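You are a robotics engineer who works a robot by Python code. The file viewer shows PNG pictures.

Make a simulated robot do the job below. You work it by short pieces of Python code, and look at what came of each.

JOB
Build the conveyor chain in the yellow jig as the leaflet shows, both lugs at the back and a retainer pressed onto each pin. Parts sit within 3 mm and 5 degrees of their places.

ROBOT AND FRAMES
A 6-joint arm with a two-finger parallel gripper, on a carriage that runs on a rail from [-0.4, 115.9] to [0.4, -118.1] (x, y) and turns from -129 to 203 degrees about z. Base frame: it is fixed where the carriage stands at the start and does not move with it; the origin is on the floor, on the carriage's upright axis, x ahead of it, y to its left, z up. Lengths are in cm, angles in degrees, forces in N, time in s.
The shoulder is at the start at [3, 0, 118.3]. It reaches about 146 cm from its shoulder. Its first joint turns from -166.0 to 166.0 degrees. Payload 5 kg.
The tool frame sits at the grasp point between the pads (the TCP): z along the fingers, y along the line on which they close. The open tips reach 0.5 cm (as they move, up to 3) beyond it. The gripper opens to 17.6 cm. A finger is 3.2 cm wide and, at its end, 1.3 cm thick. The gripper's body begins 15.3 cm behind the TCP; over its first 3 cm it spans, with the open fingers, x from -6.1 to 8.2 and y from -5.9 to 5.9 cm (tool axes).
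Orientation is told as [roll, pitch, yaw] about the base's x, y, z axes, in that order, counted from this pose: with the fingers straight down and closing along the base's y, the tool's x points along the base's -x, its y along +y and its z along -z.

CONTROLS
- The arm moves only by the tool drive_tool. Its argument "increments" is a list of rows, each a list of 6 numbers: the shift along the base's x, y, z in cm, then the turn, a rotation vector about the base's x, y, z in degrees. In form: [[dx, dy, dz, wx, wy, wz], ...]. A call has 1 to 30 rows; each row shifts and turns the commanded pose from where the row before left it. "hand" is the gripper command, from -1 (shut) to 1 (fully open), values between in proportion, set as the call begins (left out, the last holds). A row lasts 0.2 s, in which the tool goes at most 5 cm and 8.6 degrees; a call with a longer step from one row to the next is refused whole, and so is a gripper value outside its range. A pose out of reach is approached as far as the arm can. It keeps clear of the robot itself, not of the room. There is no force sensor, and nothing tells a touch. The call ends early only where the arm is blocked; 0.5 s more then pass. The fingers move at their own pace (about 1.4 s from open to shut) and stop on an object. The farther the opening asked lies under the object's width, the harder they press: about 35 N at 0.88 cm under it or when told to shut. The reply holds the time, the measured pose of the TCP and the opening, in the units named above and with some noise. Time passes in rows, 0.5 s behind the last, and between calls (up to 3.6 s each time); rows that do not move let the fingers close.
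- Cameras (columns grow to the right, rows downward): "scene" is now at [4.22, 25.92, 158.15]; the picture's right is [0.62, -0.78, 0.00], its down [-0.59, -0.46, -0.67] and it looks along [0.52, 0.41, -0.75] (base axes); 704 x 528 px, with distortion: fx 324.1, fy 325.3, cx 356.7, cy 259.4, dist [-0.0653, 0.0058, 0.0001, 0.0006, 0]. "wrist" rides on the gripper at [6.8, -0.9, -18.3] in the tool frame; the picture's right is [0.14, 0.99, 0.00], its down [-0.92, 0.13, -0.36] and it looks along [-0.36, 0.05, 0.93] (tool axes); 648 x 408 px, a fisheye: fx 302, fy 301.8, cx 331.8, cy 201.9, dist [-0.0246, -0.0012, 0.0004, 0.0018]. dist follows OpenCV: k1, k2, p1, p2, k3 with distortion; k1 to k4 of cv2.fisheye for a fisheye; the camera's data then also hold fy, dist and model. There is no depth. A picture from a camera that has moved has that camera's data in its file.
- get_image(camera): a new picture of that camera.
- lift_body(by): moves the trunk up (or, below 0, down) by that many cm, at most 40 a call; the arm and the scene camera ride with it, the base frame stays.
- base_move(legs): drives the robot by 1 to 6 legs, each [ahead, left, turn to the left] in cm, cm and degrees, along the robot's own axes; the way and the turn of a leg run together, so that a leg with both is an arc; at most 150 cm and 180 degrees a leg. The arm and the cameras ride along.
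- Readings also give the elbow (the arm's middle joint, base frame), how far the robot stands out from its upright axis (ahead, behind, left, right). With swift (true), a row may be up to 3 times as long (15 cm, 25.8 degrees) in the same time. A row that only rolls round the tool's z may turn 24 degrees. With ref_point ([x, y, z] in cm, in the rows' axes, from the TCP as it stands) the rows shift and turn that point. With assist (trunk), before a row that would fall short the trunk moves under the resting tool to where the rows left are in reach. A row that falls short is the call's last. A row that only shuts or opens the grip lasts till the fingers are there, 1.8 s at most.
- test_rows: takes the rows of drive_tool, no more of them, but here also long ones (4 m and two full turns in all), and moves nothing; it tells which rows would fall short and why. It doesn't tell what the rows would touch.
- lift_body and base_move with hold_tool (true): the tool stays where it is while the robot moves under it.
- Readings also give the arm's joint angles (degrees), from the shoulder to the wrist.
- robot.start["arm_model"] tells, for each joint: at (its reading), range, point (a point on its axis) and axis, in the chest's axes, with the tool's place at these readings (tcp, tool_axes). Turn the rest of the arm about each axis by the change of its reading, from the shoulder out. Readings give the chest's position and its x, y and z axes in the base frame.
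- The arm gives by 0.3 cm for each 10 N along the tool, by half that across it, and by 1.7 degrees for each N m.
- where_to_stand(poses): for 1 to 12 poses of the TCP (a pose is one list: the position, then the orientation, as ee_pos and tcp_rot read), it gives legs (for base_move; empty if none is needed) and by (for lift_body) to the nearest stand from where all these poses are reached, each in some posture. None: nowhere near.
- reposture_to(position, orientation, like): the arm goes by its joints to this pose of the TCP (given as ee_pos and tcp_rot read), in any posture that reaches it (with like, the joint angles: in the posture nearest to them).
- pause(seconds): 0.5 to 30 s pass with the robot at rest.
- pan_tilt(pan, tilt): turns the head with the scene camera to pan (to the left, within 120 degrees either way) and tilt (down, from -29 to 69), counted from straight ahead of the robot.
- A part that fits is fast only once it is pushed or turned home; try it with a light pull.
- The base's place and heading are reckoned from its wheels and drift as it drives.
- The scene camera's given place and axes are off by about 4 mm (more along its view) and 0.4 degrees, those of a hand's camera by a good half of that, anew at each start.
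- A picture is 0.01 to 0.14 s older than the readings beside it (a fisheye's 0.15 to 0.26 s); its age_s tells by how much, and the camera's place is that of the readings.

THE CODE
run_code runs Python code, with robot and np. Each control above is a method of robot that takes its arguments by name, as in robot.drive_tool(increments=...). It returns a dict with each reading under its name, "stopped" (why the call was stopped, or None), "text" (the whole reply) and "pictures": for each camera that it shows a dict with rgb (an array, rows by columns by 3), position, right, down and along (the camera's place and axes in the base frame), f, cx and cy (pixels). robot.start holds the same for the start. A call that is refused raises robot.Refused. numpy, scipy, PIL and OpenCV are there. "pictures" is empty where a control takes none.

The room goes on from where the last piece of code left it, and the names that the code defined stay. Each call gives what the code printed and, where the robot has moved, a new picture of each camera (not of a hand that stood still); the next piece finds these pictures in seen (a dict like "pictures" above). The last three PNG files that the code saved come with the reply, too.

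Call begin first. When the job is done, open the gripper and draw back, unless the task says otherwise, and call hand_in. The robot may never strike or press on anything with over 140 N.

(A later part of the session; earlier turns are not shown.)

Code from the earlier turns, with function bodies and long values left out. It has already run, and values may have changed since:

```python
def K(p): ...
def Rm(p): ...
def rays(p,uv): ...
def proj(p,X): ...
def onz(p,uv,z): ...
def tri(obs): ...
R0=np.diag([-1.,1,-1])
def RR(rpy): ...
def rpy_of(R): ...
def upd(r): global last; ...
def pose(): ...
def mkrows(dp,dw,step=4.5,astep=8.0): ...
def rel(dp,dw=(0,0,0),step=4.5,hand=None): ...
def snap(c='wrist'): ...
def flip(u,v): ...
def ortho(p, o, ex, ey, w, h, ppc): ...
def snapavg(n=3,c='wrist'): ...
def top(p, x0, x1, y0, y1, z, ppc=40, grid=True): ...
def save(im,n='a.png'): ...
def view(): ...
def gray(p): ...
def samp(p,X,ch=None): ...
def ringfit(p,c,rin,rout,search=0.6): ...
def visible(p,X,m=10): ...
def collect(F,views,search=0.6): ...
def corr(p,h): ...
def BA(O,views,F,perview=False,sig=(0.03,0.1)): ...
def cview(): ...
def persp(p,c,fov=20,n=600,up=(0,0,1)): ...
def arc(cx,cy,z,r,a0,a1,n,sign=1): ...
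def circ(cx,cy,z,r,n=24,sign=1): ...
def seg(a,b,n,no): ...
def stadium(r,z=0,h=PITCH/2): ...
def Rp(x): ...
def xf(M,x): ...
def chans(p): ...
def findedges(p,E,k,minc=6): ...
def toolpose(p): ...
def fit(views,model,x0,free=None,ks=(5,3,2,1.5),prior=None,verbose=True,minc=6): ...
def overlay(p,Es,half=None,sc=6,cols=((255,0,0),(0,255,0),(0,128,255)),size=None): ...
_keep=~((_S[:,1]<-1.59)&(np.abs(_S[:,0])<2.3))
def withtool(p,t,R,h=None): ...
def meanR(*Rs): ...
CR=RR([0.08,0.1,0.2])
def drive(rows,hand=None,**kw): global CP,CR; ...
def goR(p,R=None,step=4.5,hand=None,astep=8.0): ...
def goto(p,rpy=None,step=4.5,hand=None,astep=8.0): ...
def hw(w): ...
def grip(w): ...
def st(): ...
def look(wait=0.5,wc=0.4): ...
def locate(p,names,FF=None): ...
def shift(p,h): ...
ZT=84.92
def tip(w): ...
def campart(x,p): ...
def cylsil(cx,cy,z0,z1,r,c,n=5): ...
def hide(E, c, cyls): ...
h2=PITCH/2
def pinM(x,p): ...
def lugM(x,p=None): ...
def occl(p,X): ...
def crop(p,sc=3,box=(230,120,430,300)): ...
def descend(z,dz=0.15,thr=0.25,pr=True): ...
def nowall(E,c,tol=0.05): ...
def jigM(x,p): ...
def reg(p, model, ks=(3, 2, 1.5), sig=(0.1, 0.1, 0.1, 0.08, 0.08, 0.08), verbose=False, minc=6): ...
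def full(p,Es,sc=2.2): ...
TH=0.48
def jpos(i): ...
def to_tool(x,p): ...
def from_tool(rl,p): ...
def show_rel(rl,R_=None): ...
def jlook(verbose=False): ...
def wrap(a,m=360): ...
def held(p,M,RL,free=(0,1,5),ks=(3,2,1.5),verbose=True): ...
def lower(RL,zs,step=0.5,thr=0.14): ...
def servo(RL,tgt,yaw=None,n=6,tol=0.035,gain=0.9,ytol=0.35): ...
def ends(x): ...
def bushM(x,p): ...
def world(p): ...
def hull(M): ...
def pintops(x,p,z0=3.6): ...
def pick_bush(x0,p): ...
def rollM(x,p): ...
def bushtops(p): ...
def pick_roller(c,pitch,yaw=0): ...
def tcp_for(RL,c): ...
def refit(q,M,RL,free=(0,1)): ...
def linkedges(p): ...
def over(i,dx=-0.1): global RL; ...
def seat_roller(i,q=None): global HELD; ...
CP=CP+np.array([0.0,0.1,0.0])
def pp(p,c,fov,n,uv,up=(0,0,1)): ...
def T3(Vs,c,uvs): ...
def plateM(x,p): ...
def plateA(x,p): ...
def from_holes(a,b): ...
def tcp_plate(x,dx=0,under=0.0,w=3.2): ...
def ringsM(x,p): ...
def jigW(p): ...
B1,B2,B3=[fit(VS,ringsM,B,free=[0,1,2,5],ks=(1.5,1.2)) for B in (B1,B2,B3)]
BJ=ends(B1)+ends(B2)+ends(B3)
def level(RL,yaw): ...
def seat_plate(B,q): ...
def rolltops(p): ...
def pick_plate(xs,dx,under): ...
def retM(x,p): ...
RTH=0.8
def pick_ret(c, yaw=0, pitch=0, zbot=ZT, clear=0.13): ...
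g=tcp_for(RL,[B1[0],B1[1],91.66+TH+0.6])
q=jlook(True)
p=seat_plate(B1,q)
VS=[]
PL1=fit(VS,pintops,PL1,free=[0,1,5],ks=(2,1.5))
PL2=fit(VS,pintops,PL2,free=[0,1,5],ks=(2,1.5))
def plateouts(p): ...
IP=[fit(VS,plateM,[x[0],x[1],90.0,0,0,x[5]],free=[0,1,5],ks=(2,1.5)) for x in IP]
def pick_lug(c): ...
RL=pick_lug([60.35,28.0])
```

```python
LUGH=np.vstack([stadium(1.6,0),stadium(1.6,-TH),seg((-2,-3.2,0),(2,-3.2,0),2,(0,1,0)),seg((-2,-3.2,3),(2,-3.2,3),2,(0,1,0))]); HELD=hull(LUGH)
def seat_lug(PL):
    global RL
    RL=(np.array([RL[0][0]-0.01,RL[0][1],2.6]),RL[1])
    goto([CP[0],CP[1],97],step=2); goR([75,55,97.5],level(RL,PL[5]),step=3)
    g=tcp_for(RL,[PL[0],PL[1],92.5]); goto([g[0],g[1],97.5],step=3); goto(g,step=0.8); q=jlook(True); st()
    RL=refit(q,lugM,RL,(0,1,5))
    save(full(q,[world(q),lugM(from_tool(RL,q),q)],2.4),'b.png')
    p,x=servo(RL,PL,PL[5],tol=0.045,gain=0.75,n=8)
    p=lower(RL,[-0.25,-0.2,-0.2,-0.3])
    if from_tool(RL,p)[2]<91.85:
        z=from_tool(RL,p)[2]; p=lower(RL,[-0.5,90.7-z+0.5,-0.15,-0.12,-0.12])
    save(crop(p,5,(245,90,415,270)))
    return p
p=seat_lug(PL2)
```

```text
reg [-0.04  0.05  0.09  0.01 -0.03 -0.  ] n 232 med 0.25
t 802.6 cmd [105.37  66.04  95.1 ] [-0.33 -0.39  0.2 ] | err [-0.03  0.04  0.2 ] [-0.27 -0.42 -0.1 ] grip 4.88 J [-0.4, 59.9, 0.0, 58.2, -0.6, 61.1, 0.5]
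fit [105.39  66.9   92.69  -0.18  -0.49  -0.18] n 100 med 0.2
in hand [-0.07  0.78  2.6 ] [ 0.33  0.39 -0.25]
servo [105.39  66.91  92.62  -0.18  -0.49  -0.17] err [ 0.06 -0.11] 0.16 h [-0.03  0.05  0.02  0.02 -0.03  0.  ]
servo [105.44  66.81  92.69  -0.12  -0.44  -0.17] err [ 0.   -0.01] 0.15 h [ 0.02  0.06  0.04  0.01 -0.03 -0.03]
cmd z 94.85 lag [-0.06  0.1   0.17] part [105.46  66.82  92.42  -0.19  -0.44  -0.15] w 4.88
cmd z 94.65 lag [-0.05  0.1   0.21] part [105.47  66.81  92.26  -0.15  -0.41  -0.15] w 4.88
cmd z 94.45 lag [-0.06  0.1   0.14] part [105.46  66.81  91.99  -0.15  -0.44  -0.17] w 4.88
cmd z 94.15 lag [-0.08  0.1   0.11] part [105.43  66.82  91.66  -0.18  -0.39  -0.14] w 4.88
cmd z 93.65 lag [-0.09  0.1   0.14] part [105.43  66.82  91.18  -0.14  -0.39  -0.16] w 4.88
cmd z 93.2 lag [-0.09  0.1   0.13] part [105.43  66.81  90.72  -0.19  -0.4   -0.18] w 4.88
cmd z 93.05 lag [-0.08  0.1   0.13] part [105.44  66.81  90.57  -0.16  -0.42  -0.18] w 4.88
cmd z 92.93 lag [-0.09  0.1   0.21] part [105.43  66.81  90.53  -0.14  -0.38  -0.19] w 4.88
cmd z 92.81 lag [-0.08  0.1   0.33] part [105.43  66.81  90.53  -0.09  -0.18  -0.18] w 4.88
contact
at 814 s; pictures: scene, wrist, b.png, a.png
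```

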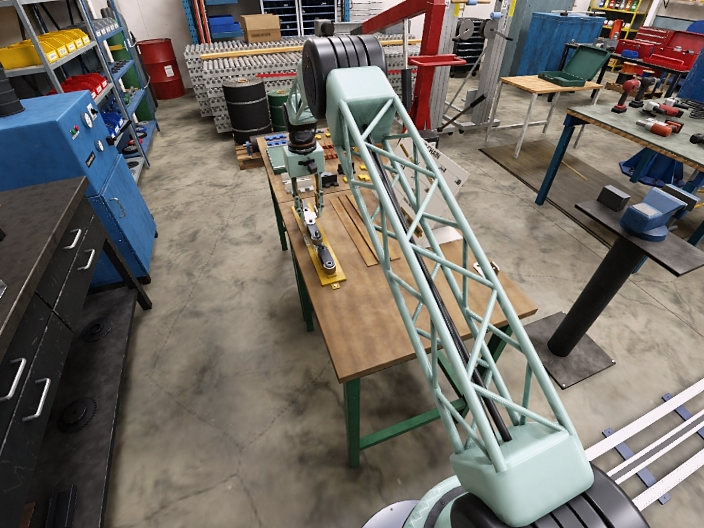

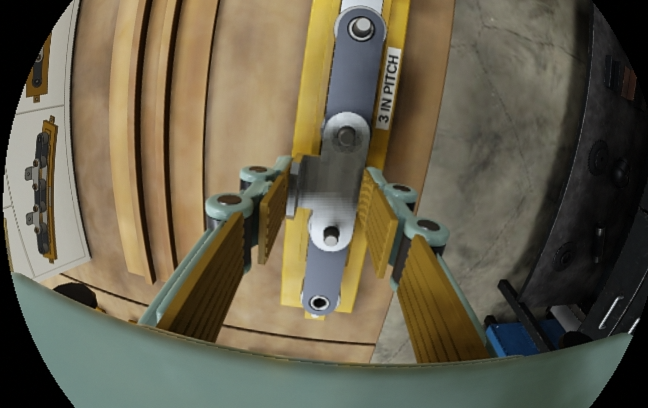

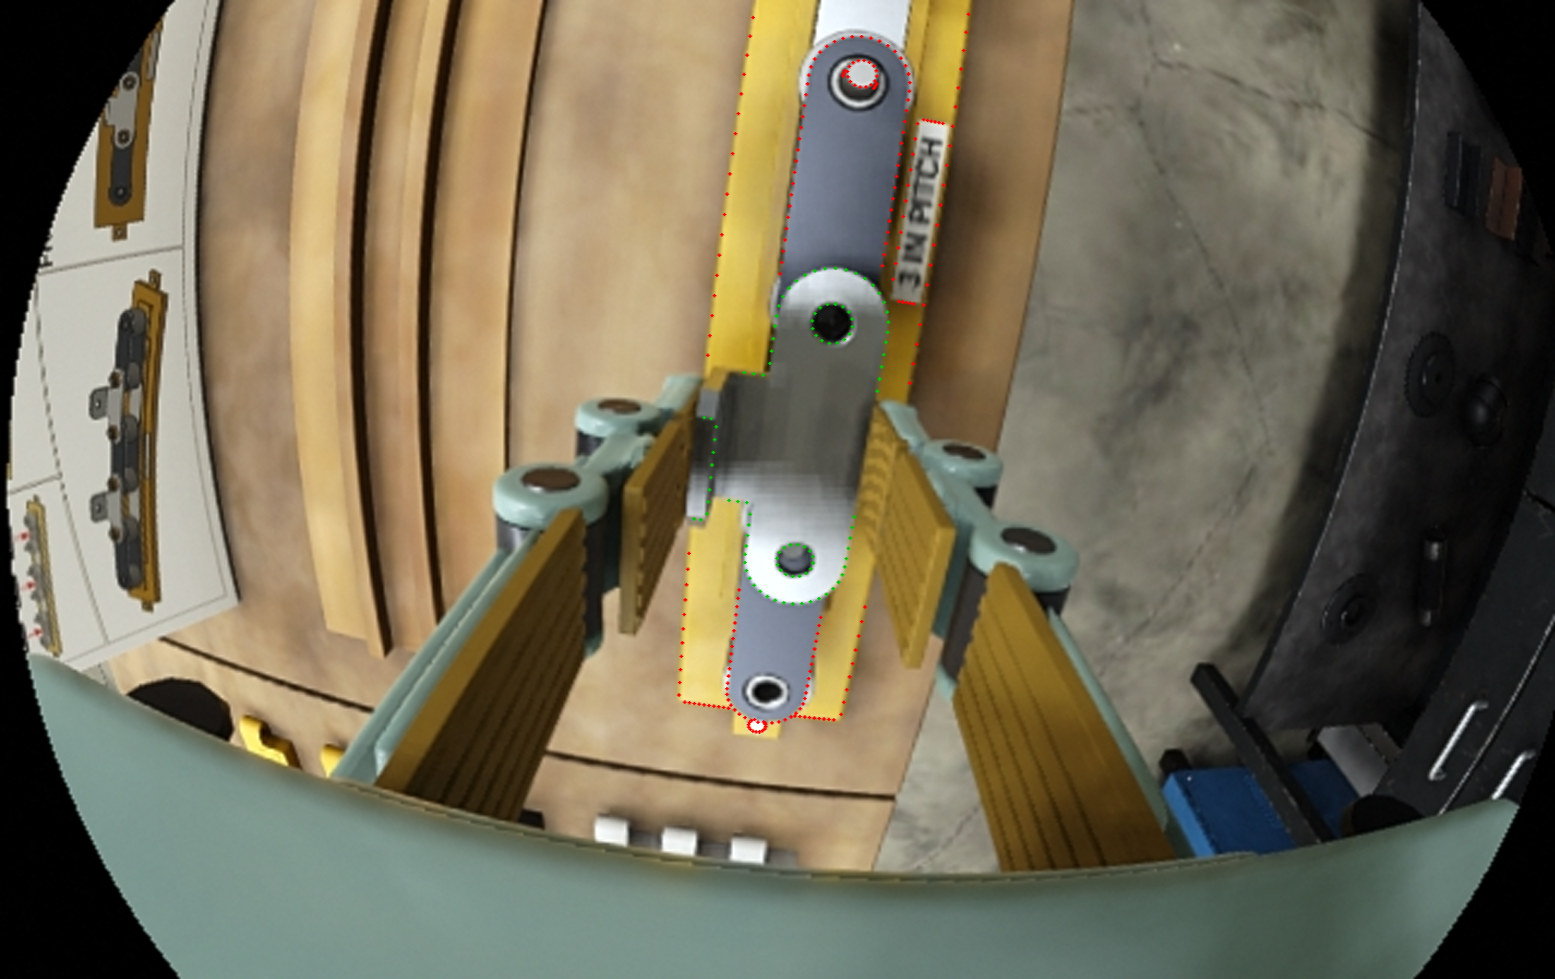

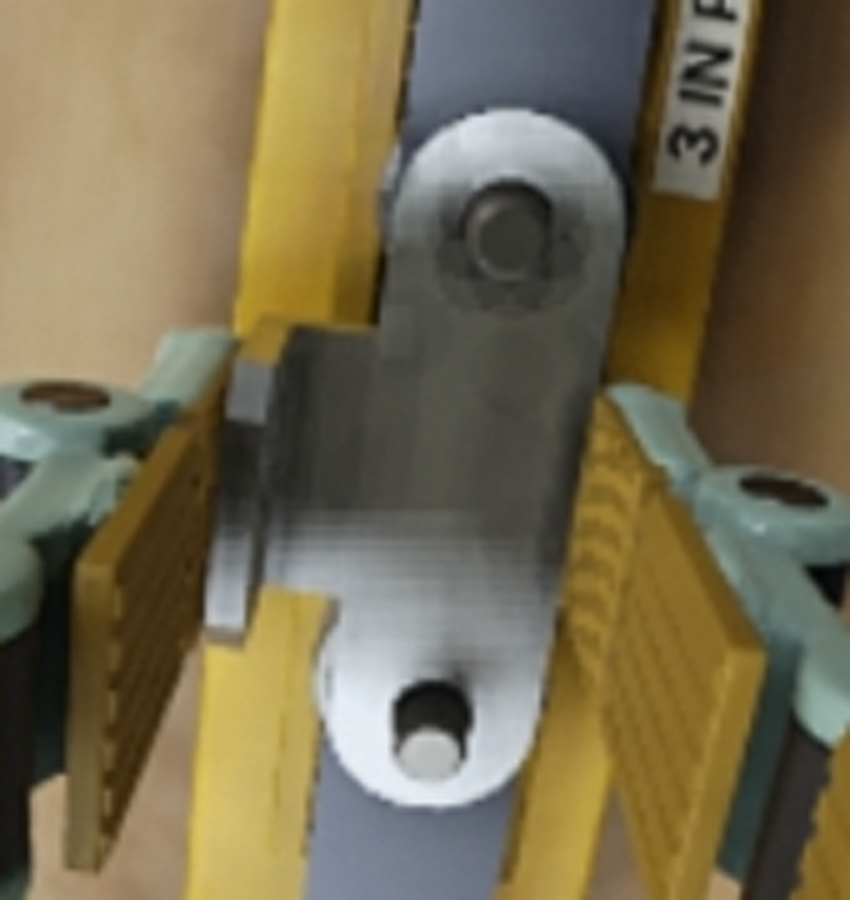

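```python
rel([0,0,0.1]); grip(6.2); HELD=None; rel([0,0,6.5],step=1.5)
p=jlook(); LG2=fit([p],lugM,[PL2[0],PL2[1],90.5,0,0,0],free=[0,1,5],ks=(2,1.5))
goto([75,55,99],[0,0,0]); goto([64,28,98]); RL=pick_lug([61.55,19.7]); HELD=hull(LUGH)
```

```text
fit [105.41  66.82  90.5    0.     0.    -0.28] n 117 med 0.29
fit [61.71 19.7  85.4   0.    0.   -0.4 ] n 122 med 0.21
t 825.0 cmd [61.7  18.9  88.55] [ 0.   0.  -0.4] | err [-0.06  0.09  0.14] [-0.1 -0.4 -0. ] grip 5.92 J [38.5, 44.5, 0.0, 107.0, 0.3, 28.3, -38.5]
fit [61.51 19.75 85.4   0.    0.   -0.3 ] n 117 med 0.2
fit [61.52 19.75 85.36  0.    0.   -0.33] n 117 med 0.2
in hand [0.14 0.73 3.3 ] [0.07 0.32 0.11]
[-0.14 -0.01 -0.75]
t 826.2 cmd [61.56 18.89 87.82] [ 0.   0.  -0.4] | err [-0.18  0.02  0.16] [-0.1 -0.4 -0. ] grip 5.92 J [38.5, 45.0, 0.0, 107.3, 0.3, 27.5, -38.5]
t 827.8 cmd [61.56 18.89 87.82] [ 0.   0.  -0.4] | err [-0.21  0.01  0.16] [-0.1 -0.4 -0. ] grip 4.87 J [38.6, 45.0, 0.0, 107.3, 0.3, 27.5, -38.5]
fit [61.54 19.74 85.44  0.    0.   -0.47] n 101 med 0.21
in hand [-0.03  0.77  2.55] [ 0.09  0.33 -0.05]
fit [61.61 19.76 87.8  -0.19 -0.11 -0.45] n 101 med 0.24
in hand [-0.03  0.78  2.58] [-0.23  0.28 -0.03]
at 830 s; pictures: scene, wrist, a.png
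```

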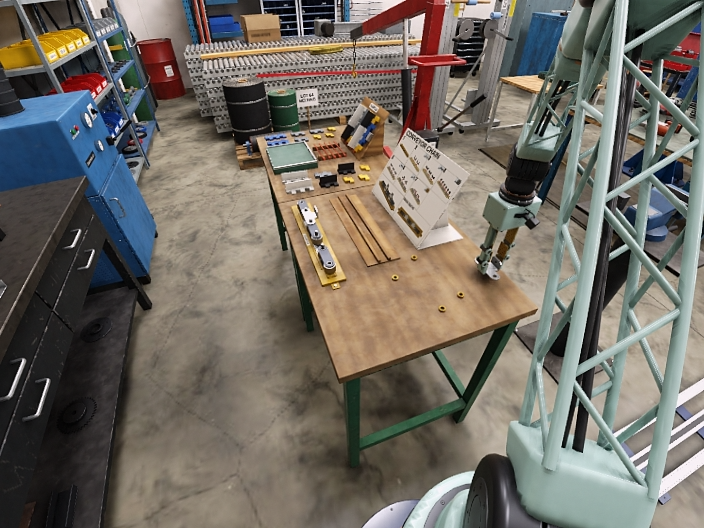

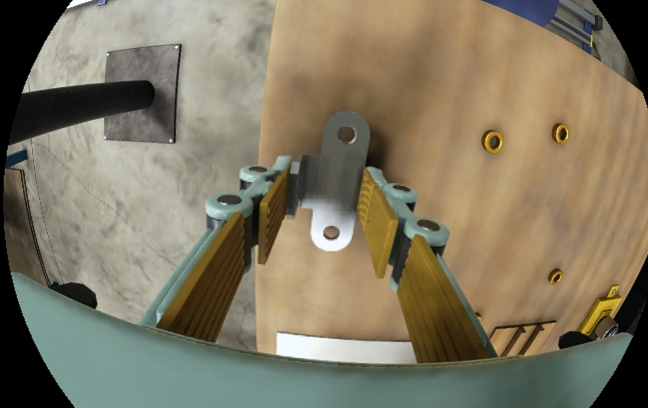

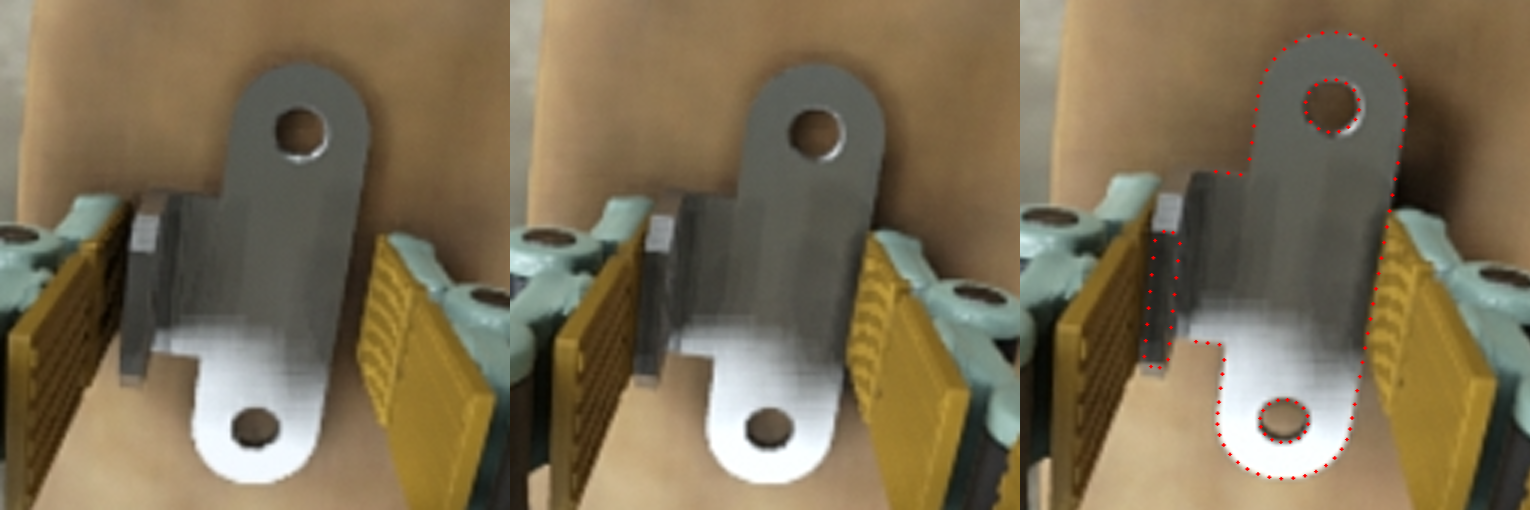

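```python
COVER=[3,4]
def plateouts(p):
    out=[]
    for x in IP:
        x=x.copy(); x[2]=90.0; x[3:5]=0; out.append(xf(nowall(stadium(1.59),campart(x,p),0.1),x))
    return hide(np.vstack(out),p['position'],[(b[0],b[1],90,91.7,.55) for b in BJ[1:5]]+[(BJ[i][0],BJ[i][1],90.01,90.5,1.7) for i in COVER])
WORLD=[jigW,lambda p:pintops(PL1,p,3.9),lambda p:pintops(PL2,p,4.3),plateouts]
p=seat_lug(PL1)
```

```text
reg [-0.1   0.13  0.03  0.05 -0.04  0.08] n 203 med 0.24
t 837.2 cmd [90.18 65.97 95.1 ] [-0.09 -0.33  0.24] | err [-0.08  0.05  0.18] [-0.31 -0.47  0.16] grip 4.87 J [-0.5, 47.1, 0.0, 88.3, -0.7, 43.9, 0.4]
fit [90.11 66.94 92.69 -0.29 -0.47  0.27] n 102 med 0.26
in hand [-0.04  0.77  2.6 ] [ 0.09  0.33 -0.19]
servo [90.11 66.94 92.69 -0.29 -0.47  0.26] err [ 0.12 -0.2 ] -0.07 h [-0.11  0.13  0.04  0.05 -0.04  0.07]
servo [90.17 66.79 92.71 -0.3  -0.46  0.26] err [ 0.06 -0.05] -0.07 h [-0.12  0.15  0.05  0.04 -0.03  0.09]
servo [90.27 66.75 92.71 -0.25 -0.46  0.25] err [-0.03 -0.02] -0.06 h [-0.07  0.09  0.08  0.03 -0.03  0.04]
cmd z 94.85 lag [-0.12  0.23  0.16] part [90.27 66.76 92.41 -0.33 -0.46  0.26] w 4.87
cmd z 94.65 lag [-0.12  0.23  0.2 ] part [90.28 66.76 92.24 -0.32 -0.45  0.27] w 4.87
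cmd z 94.45 lag [-0.13  0.23  0.17] part [90.26 66.76 92.02 -0.3  -0.33  0.26] w 4.87
cmd z 94.15 lag [-0.15  0.23  0.17] part [90.24 66.76 91.72 -0.37 -0.4   0.26] w 4.87
cmd z 93.65 lag [-0.16  0.23  0.19] part [90.23 66.76 91.24 -0.36 -0.4   0.26] w 4.87
cmd z 93.13 lag [-0.16  0.23  0.13] part [90.23 66.76 90.66 -0.35 -0.43  0.25] w 4.87
cmd z 92.98 lag [-0.16  0.23  0.14] part [90.23 66.76 90.52 -0.36 -0.42  0.26] w 4.87
cmd z 92.86 lag [-0.16  0.23  0.26] part [90.23 66.76 90.52 -0.3  -0.33  0.25] w 4.87
cmd z 92.74 lag [-0.13  0.22  0.35] part [90.24 66.76 90.5  -0.12  0.02  0.25] w 4.87
contact
at 850 s; pictures: scene, wrist, b.png, a.png
```

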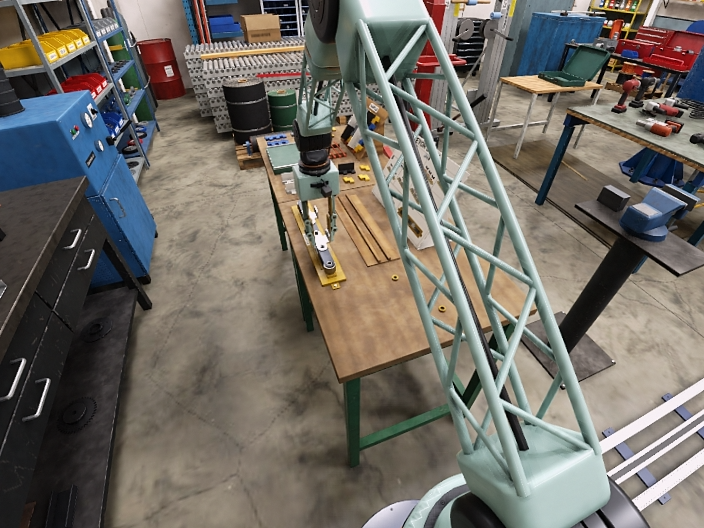

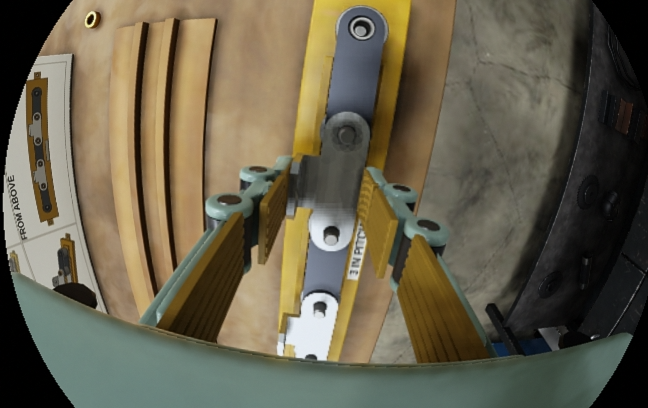

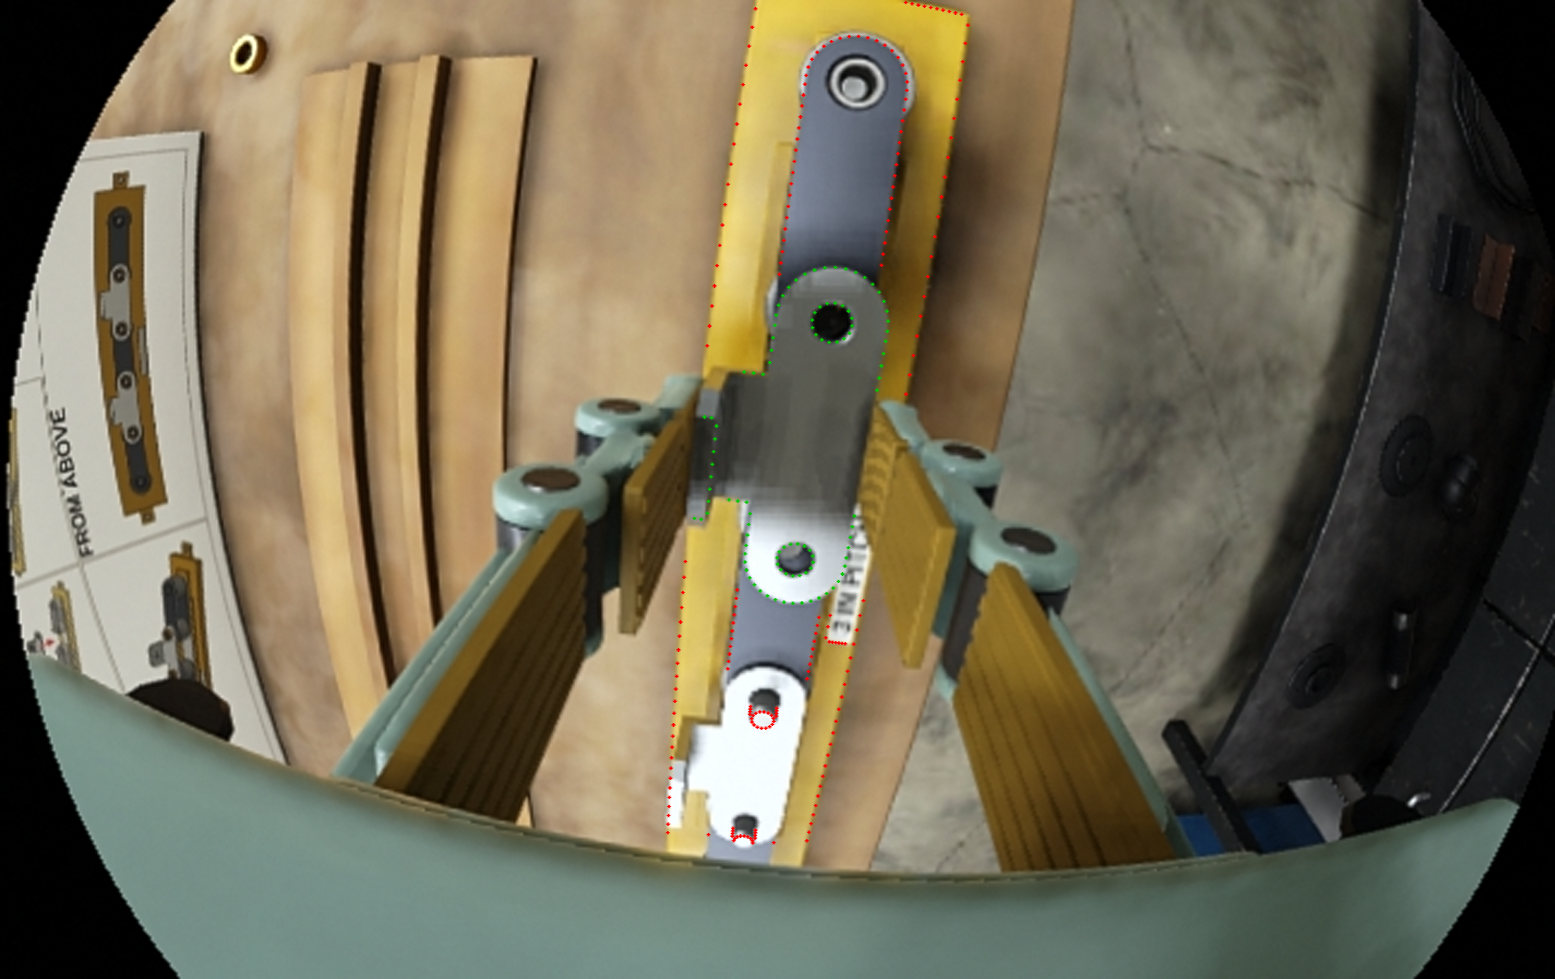

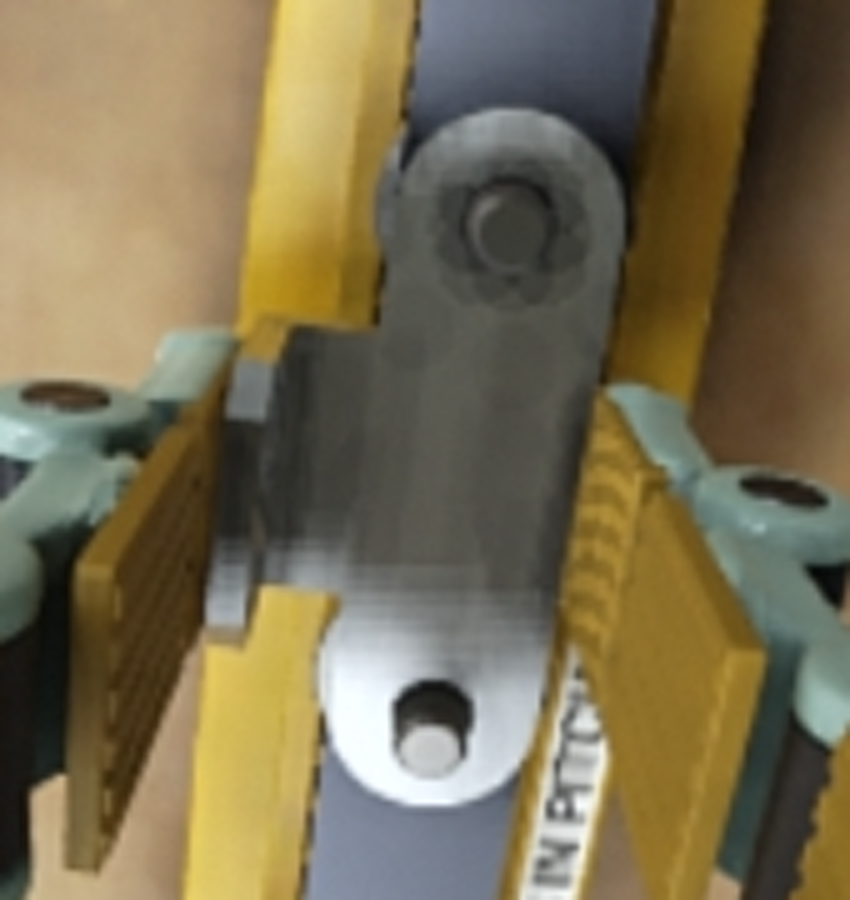

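```python
rel([0,0,0.2]); grip(6.2); HELD=None; rel([0,0,6.5],step=1.5); COVER=[1,2,3,4]
CP=CP+np.array([-0.08,0.12,0.05])
WORLD=[jigW,plateouts]; VS=[]
goto([89,65.5,99],[0,0,0],hand=1); VS.append(jlook())
goto([100,65.5,99]); VS.append(jlook())
goto([110,65.5,99]); VS.append(jlook())
goto([105,66.7,98],[0,0,-90]); VS.append(jlook())
goto([98,73,98],[0,-45,-90]); VS.append(jlook())
goto([90,66.7,98],[0,0,-90]); VS.append(jlook())
def pinbase(x,p):
    c=campart(x,p)
    return xf(np.vstack([circ(s_*h2,0,5.08,.43,16) for s_ in (1,-1)]+[cylsil(s_*h2,0,4.0,4.85,.515,c,5) for s_ in (1,-1)]),x)
PL1=fit(VS,pinbase,PL1,free=[0,1,5],ks=(2,1.5)); PL2=fit(VS,pinbase,PL2,free=[0,1,5],ks=(2,1.5))
def lugO(x,p):
    E=lugM(x,p); r=np.min([np.hypot(*(E[:,:2]-e[:2]).T) for e in ends(x)],0); E[r<0.8,6]=np.nan; return E
LG=[fit(VS,lugO,[P_[0],P_[1],90.5,0,0,0],ks=(2,1.5)) for P_ in (PL1,PL2)]
J=[jpos(0)]+ends(PL1)+ends(PL2)+[jpos(5)]; print(np.array(J))
save(persp(VS[4],(97.8,66.7,89),50,1600)[500:1050])
```

```text
fit [90.24 66.73 86.58  0.    0.    0.31] n 236 med 0.38
fit [105.44  66.8   86.58   0.     0.    -0.1 ] n 281 med 0.4
fit [90.27 66.79 90.46  0.94 -0.03  0.21] n 414 med 0.24
fit [105.42  66.83  90.47   1.1   -0.49  -0.17] n 498 med 0.26
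[[ 78.76  66.71  86.02]
 [ 86.43  66.71  86.58]
 [ 94.05  66.75  86.58]
 [101.63  66.8   86.58]
 [109.25  66.79  86.58]
 [116.86  66.73  86.02]]
at 865 s; pictures: scene, wrist, a.png
```

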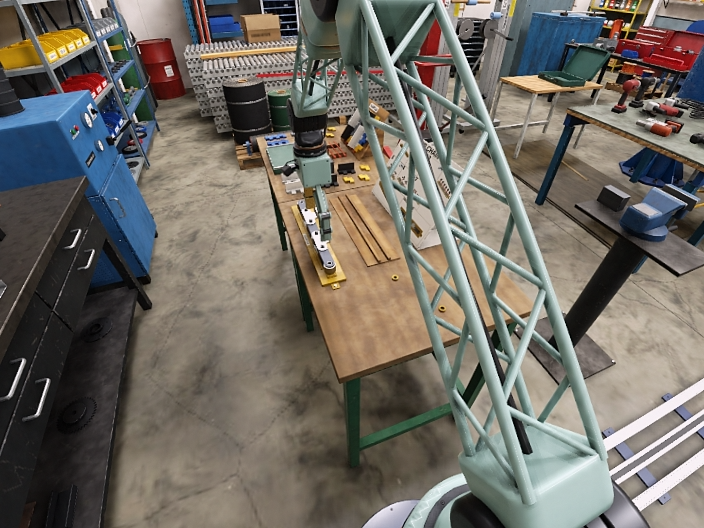

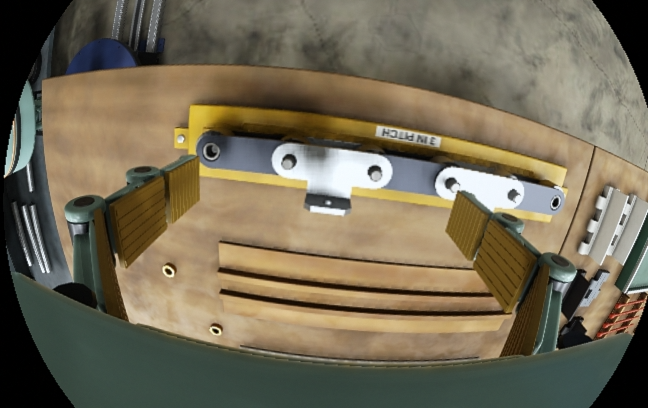

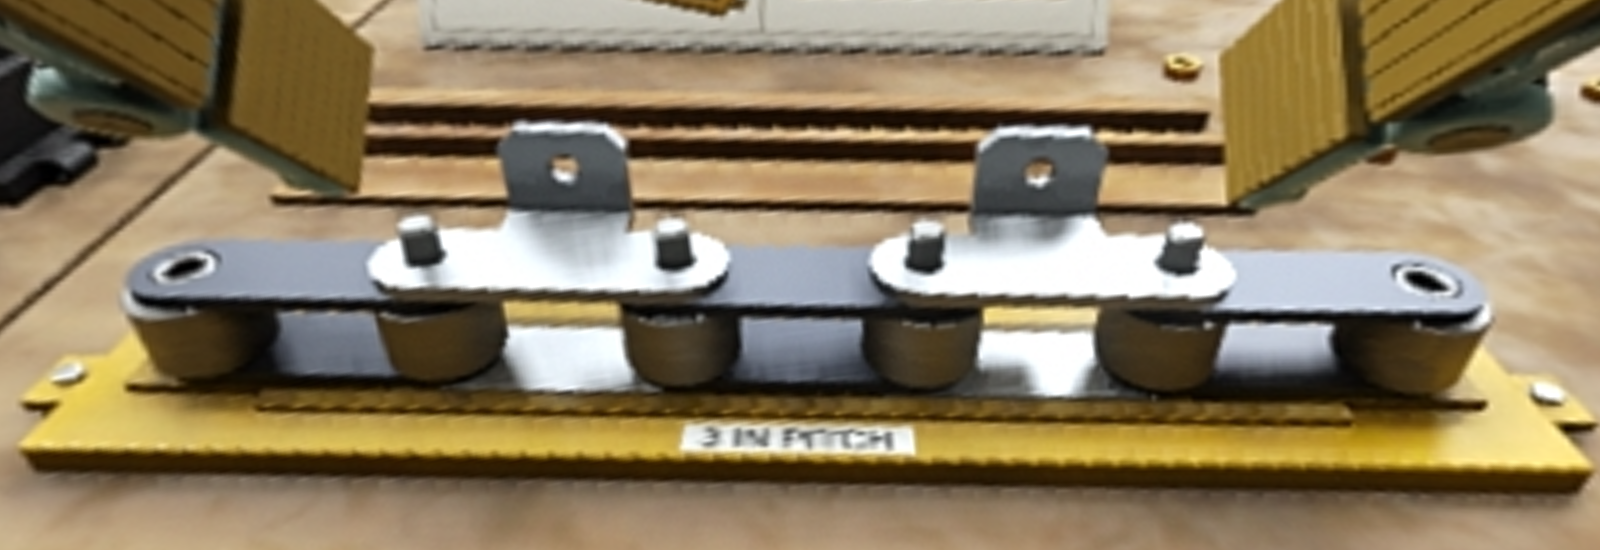

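```python
for x in LG: x[3:5]=0
def lugouts(p):
    out=[]
    for x in LG:
        E=xf(nowall(stadium(1.61)[_keep],campart(x,p),0.1),x); out.append(E)
    return np.vstack(out)
RETON=[]
def pinsW(p):
    E=np.vstack([pinbase(PL1,p),pinbase(PL2,p)])
    for i in RETON: E[(np.hypot(*(E[:,:2]-J[i][:2]).T)<0.8)&(E[:,2]<91.6),6]=np.nan
    return E
WORLD=[jigW,plateouts,pinsW,lugouts]
RETH=np.vstack([circ(0,0,0,1.0),circ(0,0,-RTH,1.0)])
goto([72,52,98],[0,0,-90],hand=hw(3.0))
RL=pick_ret([69.85,48.05],-90,0,clear=0.15); HELD=hull(RETH)
def ret_over(i):
    goto([CP[0],CP[1],97],step=2); g=tcp_for(RL,[J[i][0],J[i][1],91.66+RTH+0.35])
    goto([min(g[0],80),g[1],98.5],step=3.5); goto([g[0],g[1],98.5],step=3.5); goto(g,step=0.8); q=jlook(True); st(); print(from_tool(RL,q)); return q
q=ret_over(1)
save(np.hstack([crop(q,9,(287,140,367,220)),overlay(q,retM(from_tool(RL,q),q),half=40,size=720)]),'b.png')
save(full(q,[world(q)],2.4),'c.png')
```

```text
t 869.4 cmd [69.85 48.05 89.2 ] [  0.   0. -90.] | err [-0.18 -0.01  0.11] [-0.4  0.2  0.2] grip 2.95 J [14.6, 41.3, 0.0, 114.8, -1.2, 23.9, 76.2]
fit [69.83 48.07 85.72  0.    0.    0.  ] n 56 med 0.32
fit [69.86 48.02 85.72  0.    0.    0.  ] n 56 med 0.42
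t 871.0 cmd [69.92 48.05 87.88] [  0.   0. -90.] | err [-0.08 -0.01  0.19] [-0.4  0.2  0.2] grip 2.95 J [14.6, 42.4, 0.0, 114.8, -1.2, 22.9, 76.2]
off [-0.07  0.01  0.  ]
t 872.3 cmd [69.92 48.05 87.88] [  0.   0. -90.] | err [-0.08 -0.01  0.19] [-0.4  0.2  0.2] grip 2.0 J [14.6, 42.4, 0.0, 114.8, -1.2, 22.9, 76.2]
fit [69.85 48.01 85.72  0.    0.    0.  ] n 45 med 0.42
in hand [ 0.01 -0.06  2.28] [ 0.39 -0.23 89.77]
reg [ 0.01  0.06  0.09 -0.04 -0.03  0.05] n 270 med 0.18
t 879.5 cmd [86.5  66.69 95.09] [  0.   0. -90.] | err [-0.1  -0.11  0.17] [-0.3  0.2  0.2] grip 2.0 J [-0.8, 45.1, 0.0, 93.2, -0.7, 41.9, 91.0]
[86.42 66.69 92.99 -0.02 -0.05 -0.01]
at 879 s; pictures: scene, wrist, a.png, b.png, c.png
```

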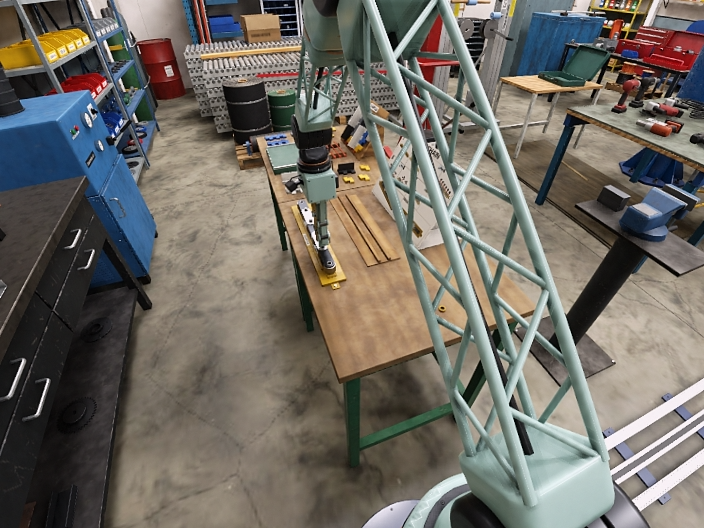

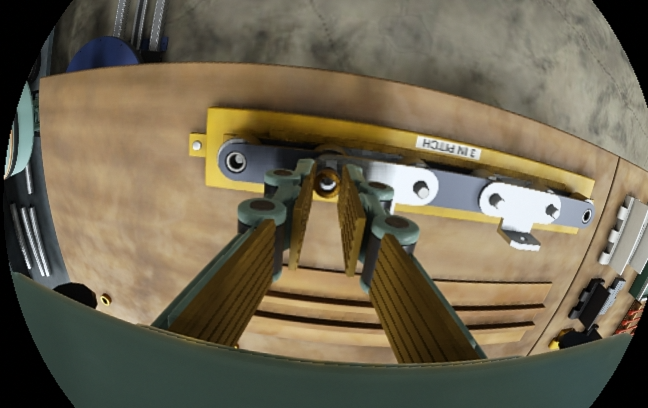

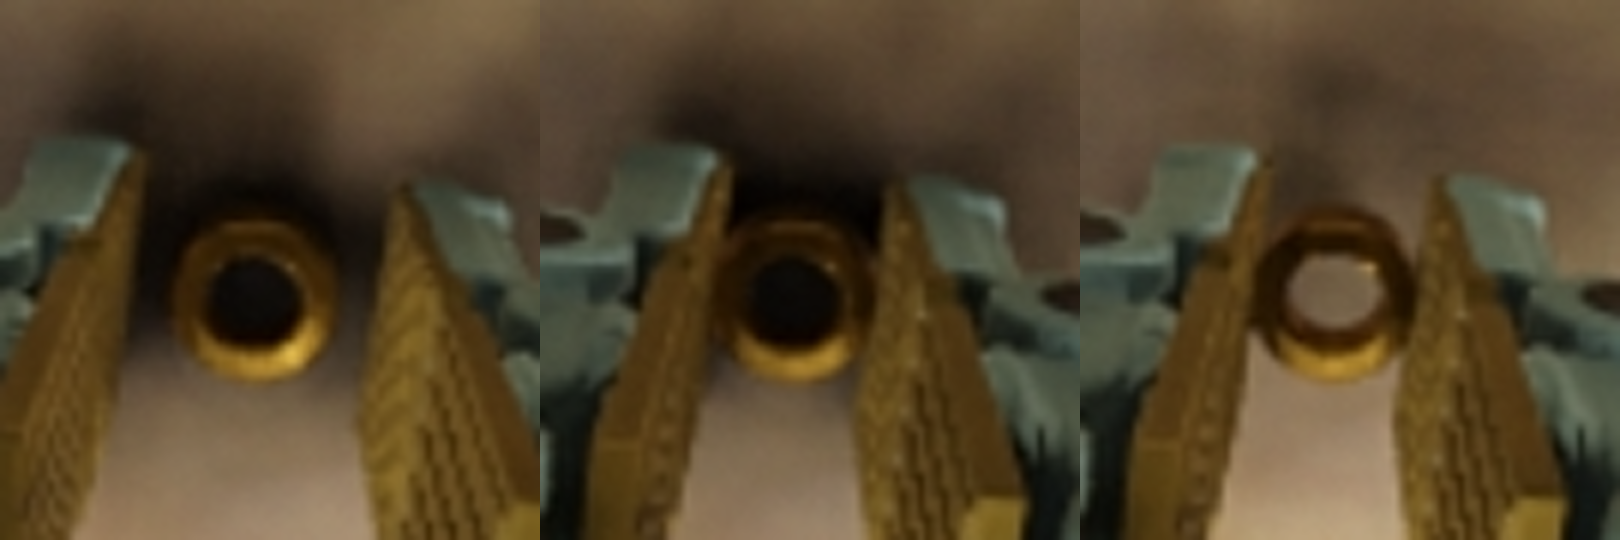

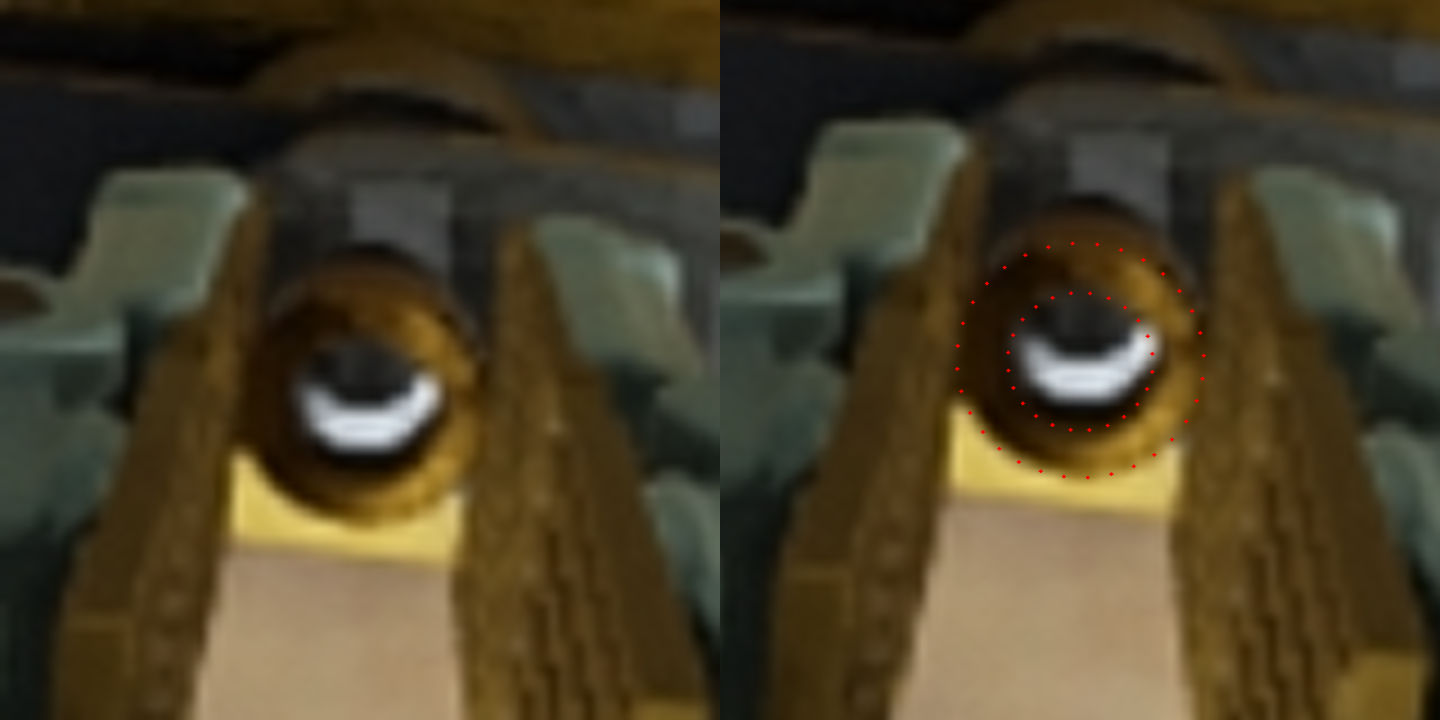

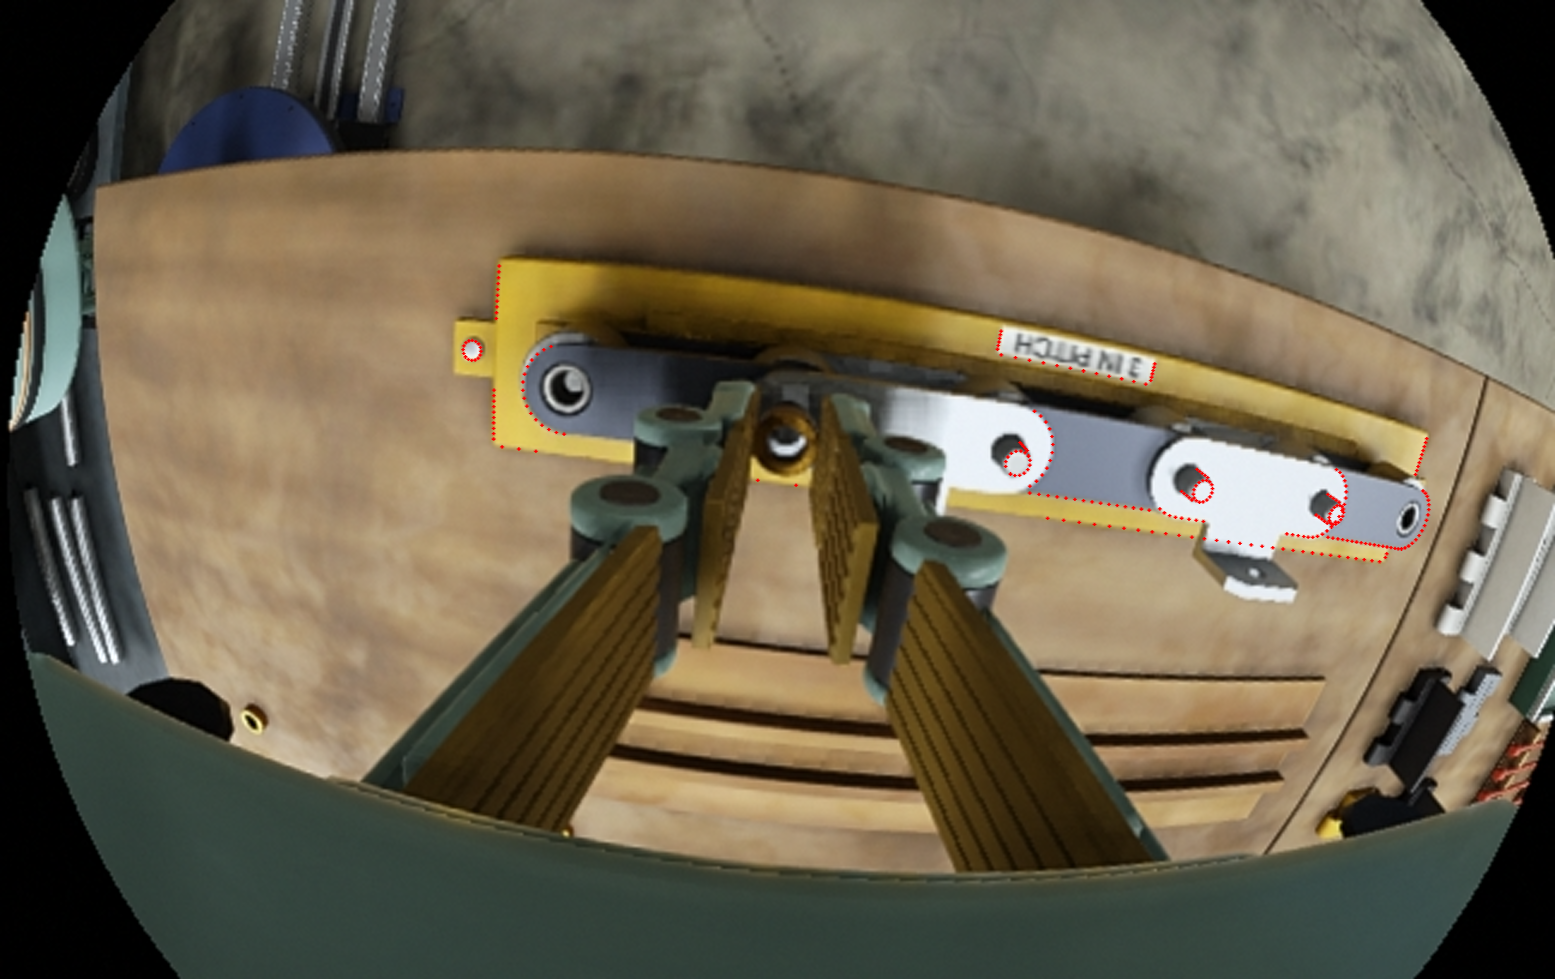

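```python
rel([0,0,-0.2]); p,x=servo(RL,J[1],tol=0.04,gain=0.75,n=8)
p=lower(RL,[-0.2,-0.15,-0.15,-0.15,-0.15,-0.15,-0.15,-0.15,-0.15,-0.15,-0.15],thr=0.3)
save(crop(p,9,(287,140,367,220)))
```

```text
servo [86.43 66.7  92.78 -0.05 -0.05 -0.02] err [0.   0.01] 0 h [ 0.05  0.06  0.01 -0.02 -0.02  0.06]
cmd z 94.69 lag [0.02 0.01 0.15] part [86.44 66.7  92.56 -0.03 -0.05 -0.01] w 2.0
cmd z 94.54 lag [0.01 0.01 0.14] part [86.43 66.7  92.4  -0.05 -0.05  0.02] w 2.0
cmd z 94.39 lag [0.02 0.01 0.09] part [86.44 66.7  92.2  -0.04 -0.06  0.  ] w 2.0
cmd z 94.24 lag [0.01 0.02 0.13] part [86.44 66.71 92.09 -0.01 -0.05 -0.02] w 2.0
cmd z 94.09 lag [0.01 0.01 0.13] part [86.44 66.71 91.94 -0.01 -0.06 -0.  ] w 2.0
cmd z 93.94 lag [0.   0.02 0.19] part [86.43 66.71 91.85 -0.07 -0.06  0.01] w 2.0
cmd z 93.79 lag [0.01 0.02 0.13] part [86.44 66.72 91.64 -0.01 -0.05 -0.  ] w 2.0
cmd z 93.64 lag [0.   0.03 0.13] part [86.43 66.72 91.49 -0.02 -0.04 -0.01] w 2.0
cmd z 93.49 lag [-0.    0.02  0.12] part [86.42 66.71 91.33 -0.01 -0.06  0.  ] w 2.0
cmd z 93.34 lag [-0.02  0.02  0.31] part [86.4  66.71 91.37 -0.06 -0.05 -0.  ] w 2.0
cmd z 93.19 lag [-0.02  0.01  0.46] part [86.41 66.71 91.37 -0.01 -0.08 -0.  ] w 2.0
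contact
at 891 s; pictures: scene, wrist, a.png
```

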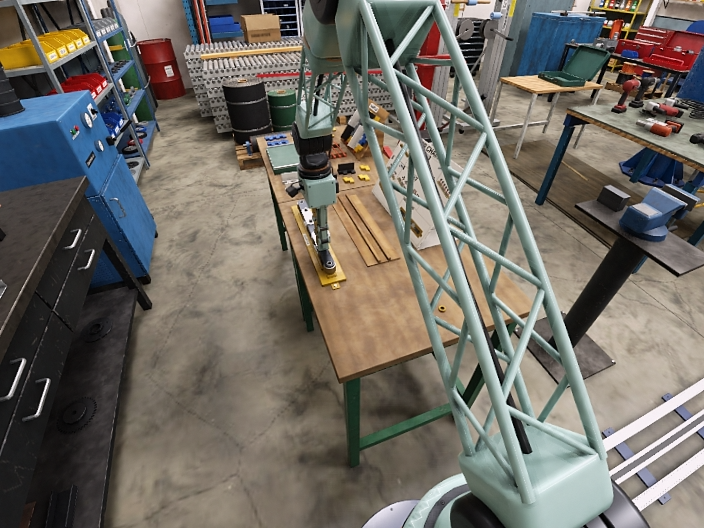

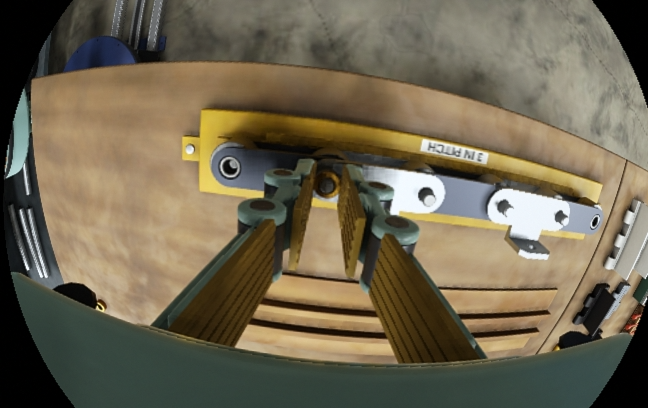

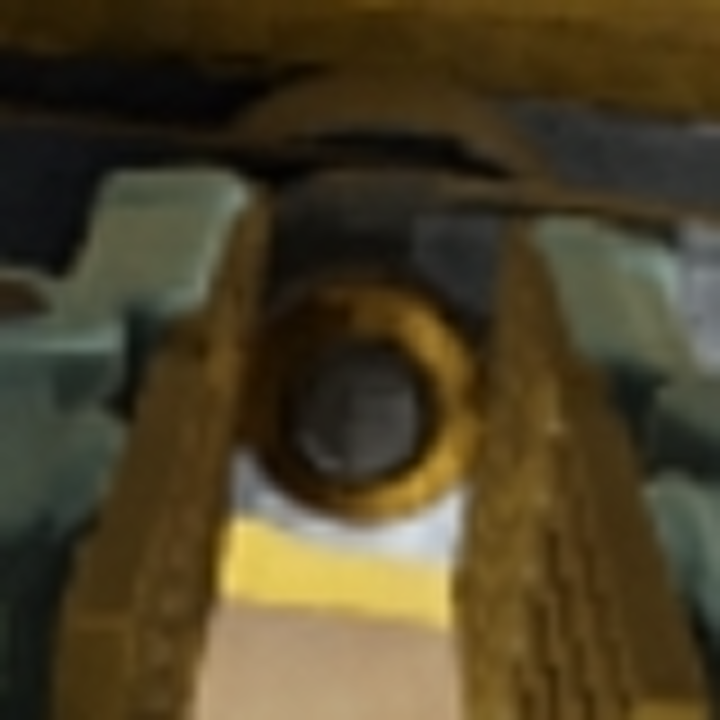

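```python
def ringnow(p):
    x=fit([p],retM,from_tool(RL,p),free=[0,1],ks=(2,1.5),verbose=False); return to_tool(x,p)[0]
ims=[crop(p,6,(287,140,367,220))]
for i in range(4):
    p=lower(RL,[-0.17],thr=9); print('   ring in hand',ringnow(p))
ims.append(crop(p,6,(287,140,367,220)))
upd(robot.pause(seconds=1)); p=jlook(); print(from_tool(RL,p))
ims.append(crop(p,6,(287,140,367,220))); save(np.hstack(ims))
```

```text
cmd z 93.02 lag [-0.02  0.01  0.62] part [86.41 66.71 91.36 -0.01 -0.11 -0.  ] w 2.0
   ring in hand [ 0.05 -0.05  2.28]
cmd z 92.85 lag [-0.02  0.01  0.79] part [86.41 66.71 91.36 -0.01 -0.14 -0.  ] w 2.0
   ring in hand [ 0.05 -0.03  2.28]
cmd z 92.68 lag [-0.02  0.01  0.96] part [86.41 66.71 91.36 -0.01 -0.15 -0.  ] w 2.0
   ring in hand [ 0.05 -0.04  2.28]
cmd z 92.51 lag [-0.01  0.02  1.08] part [86.42 66.71 91.31 -0.02 -0.14 -0.01] w 2.0
   ring in hand [ 0.01 -0.02  2.28]
[86.41 66.71 91.21 -0.04 -0.16  0.  ]
at 897 s; pictures: scene, wrist, a.png
```

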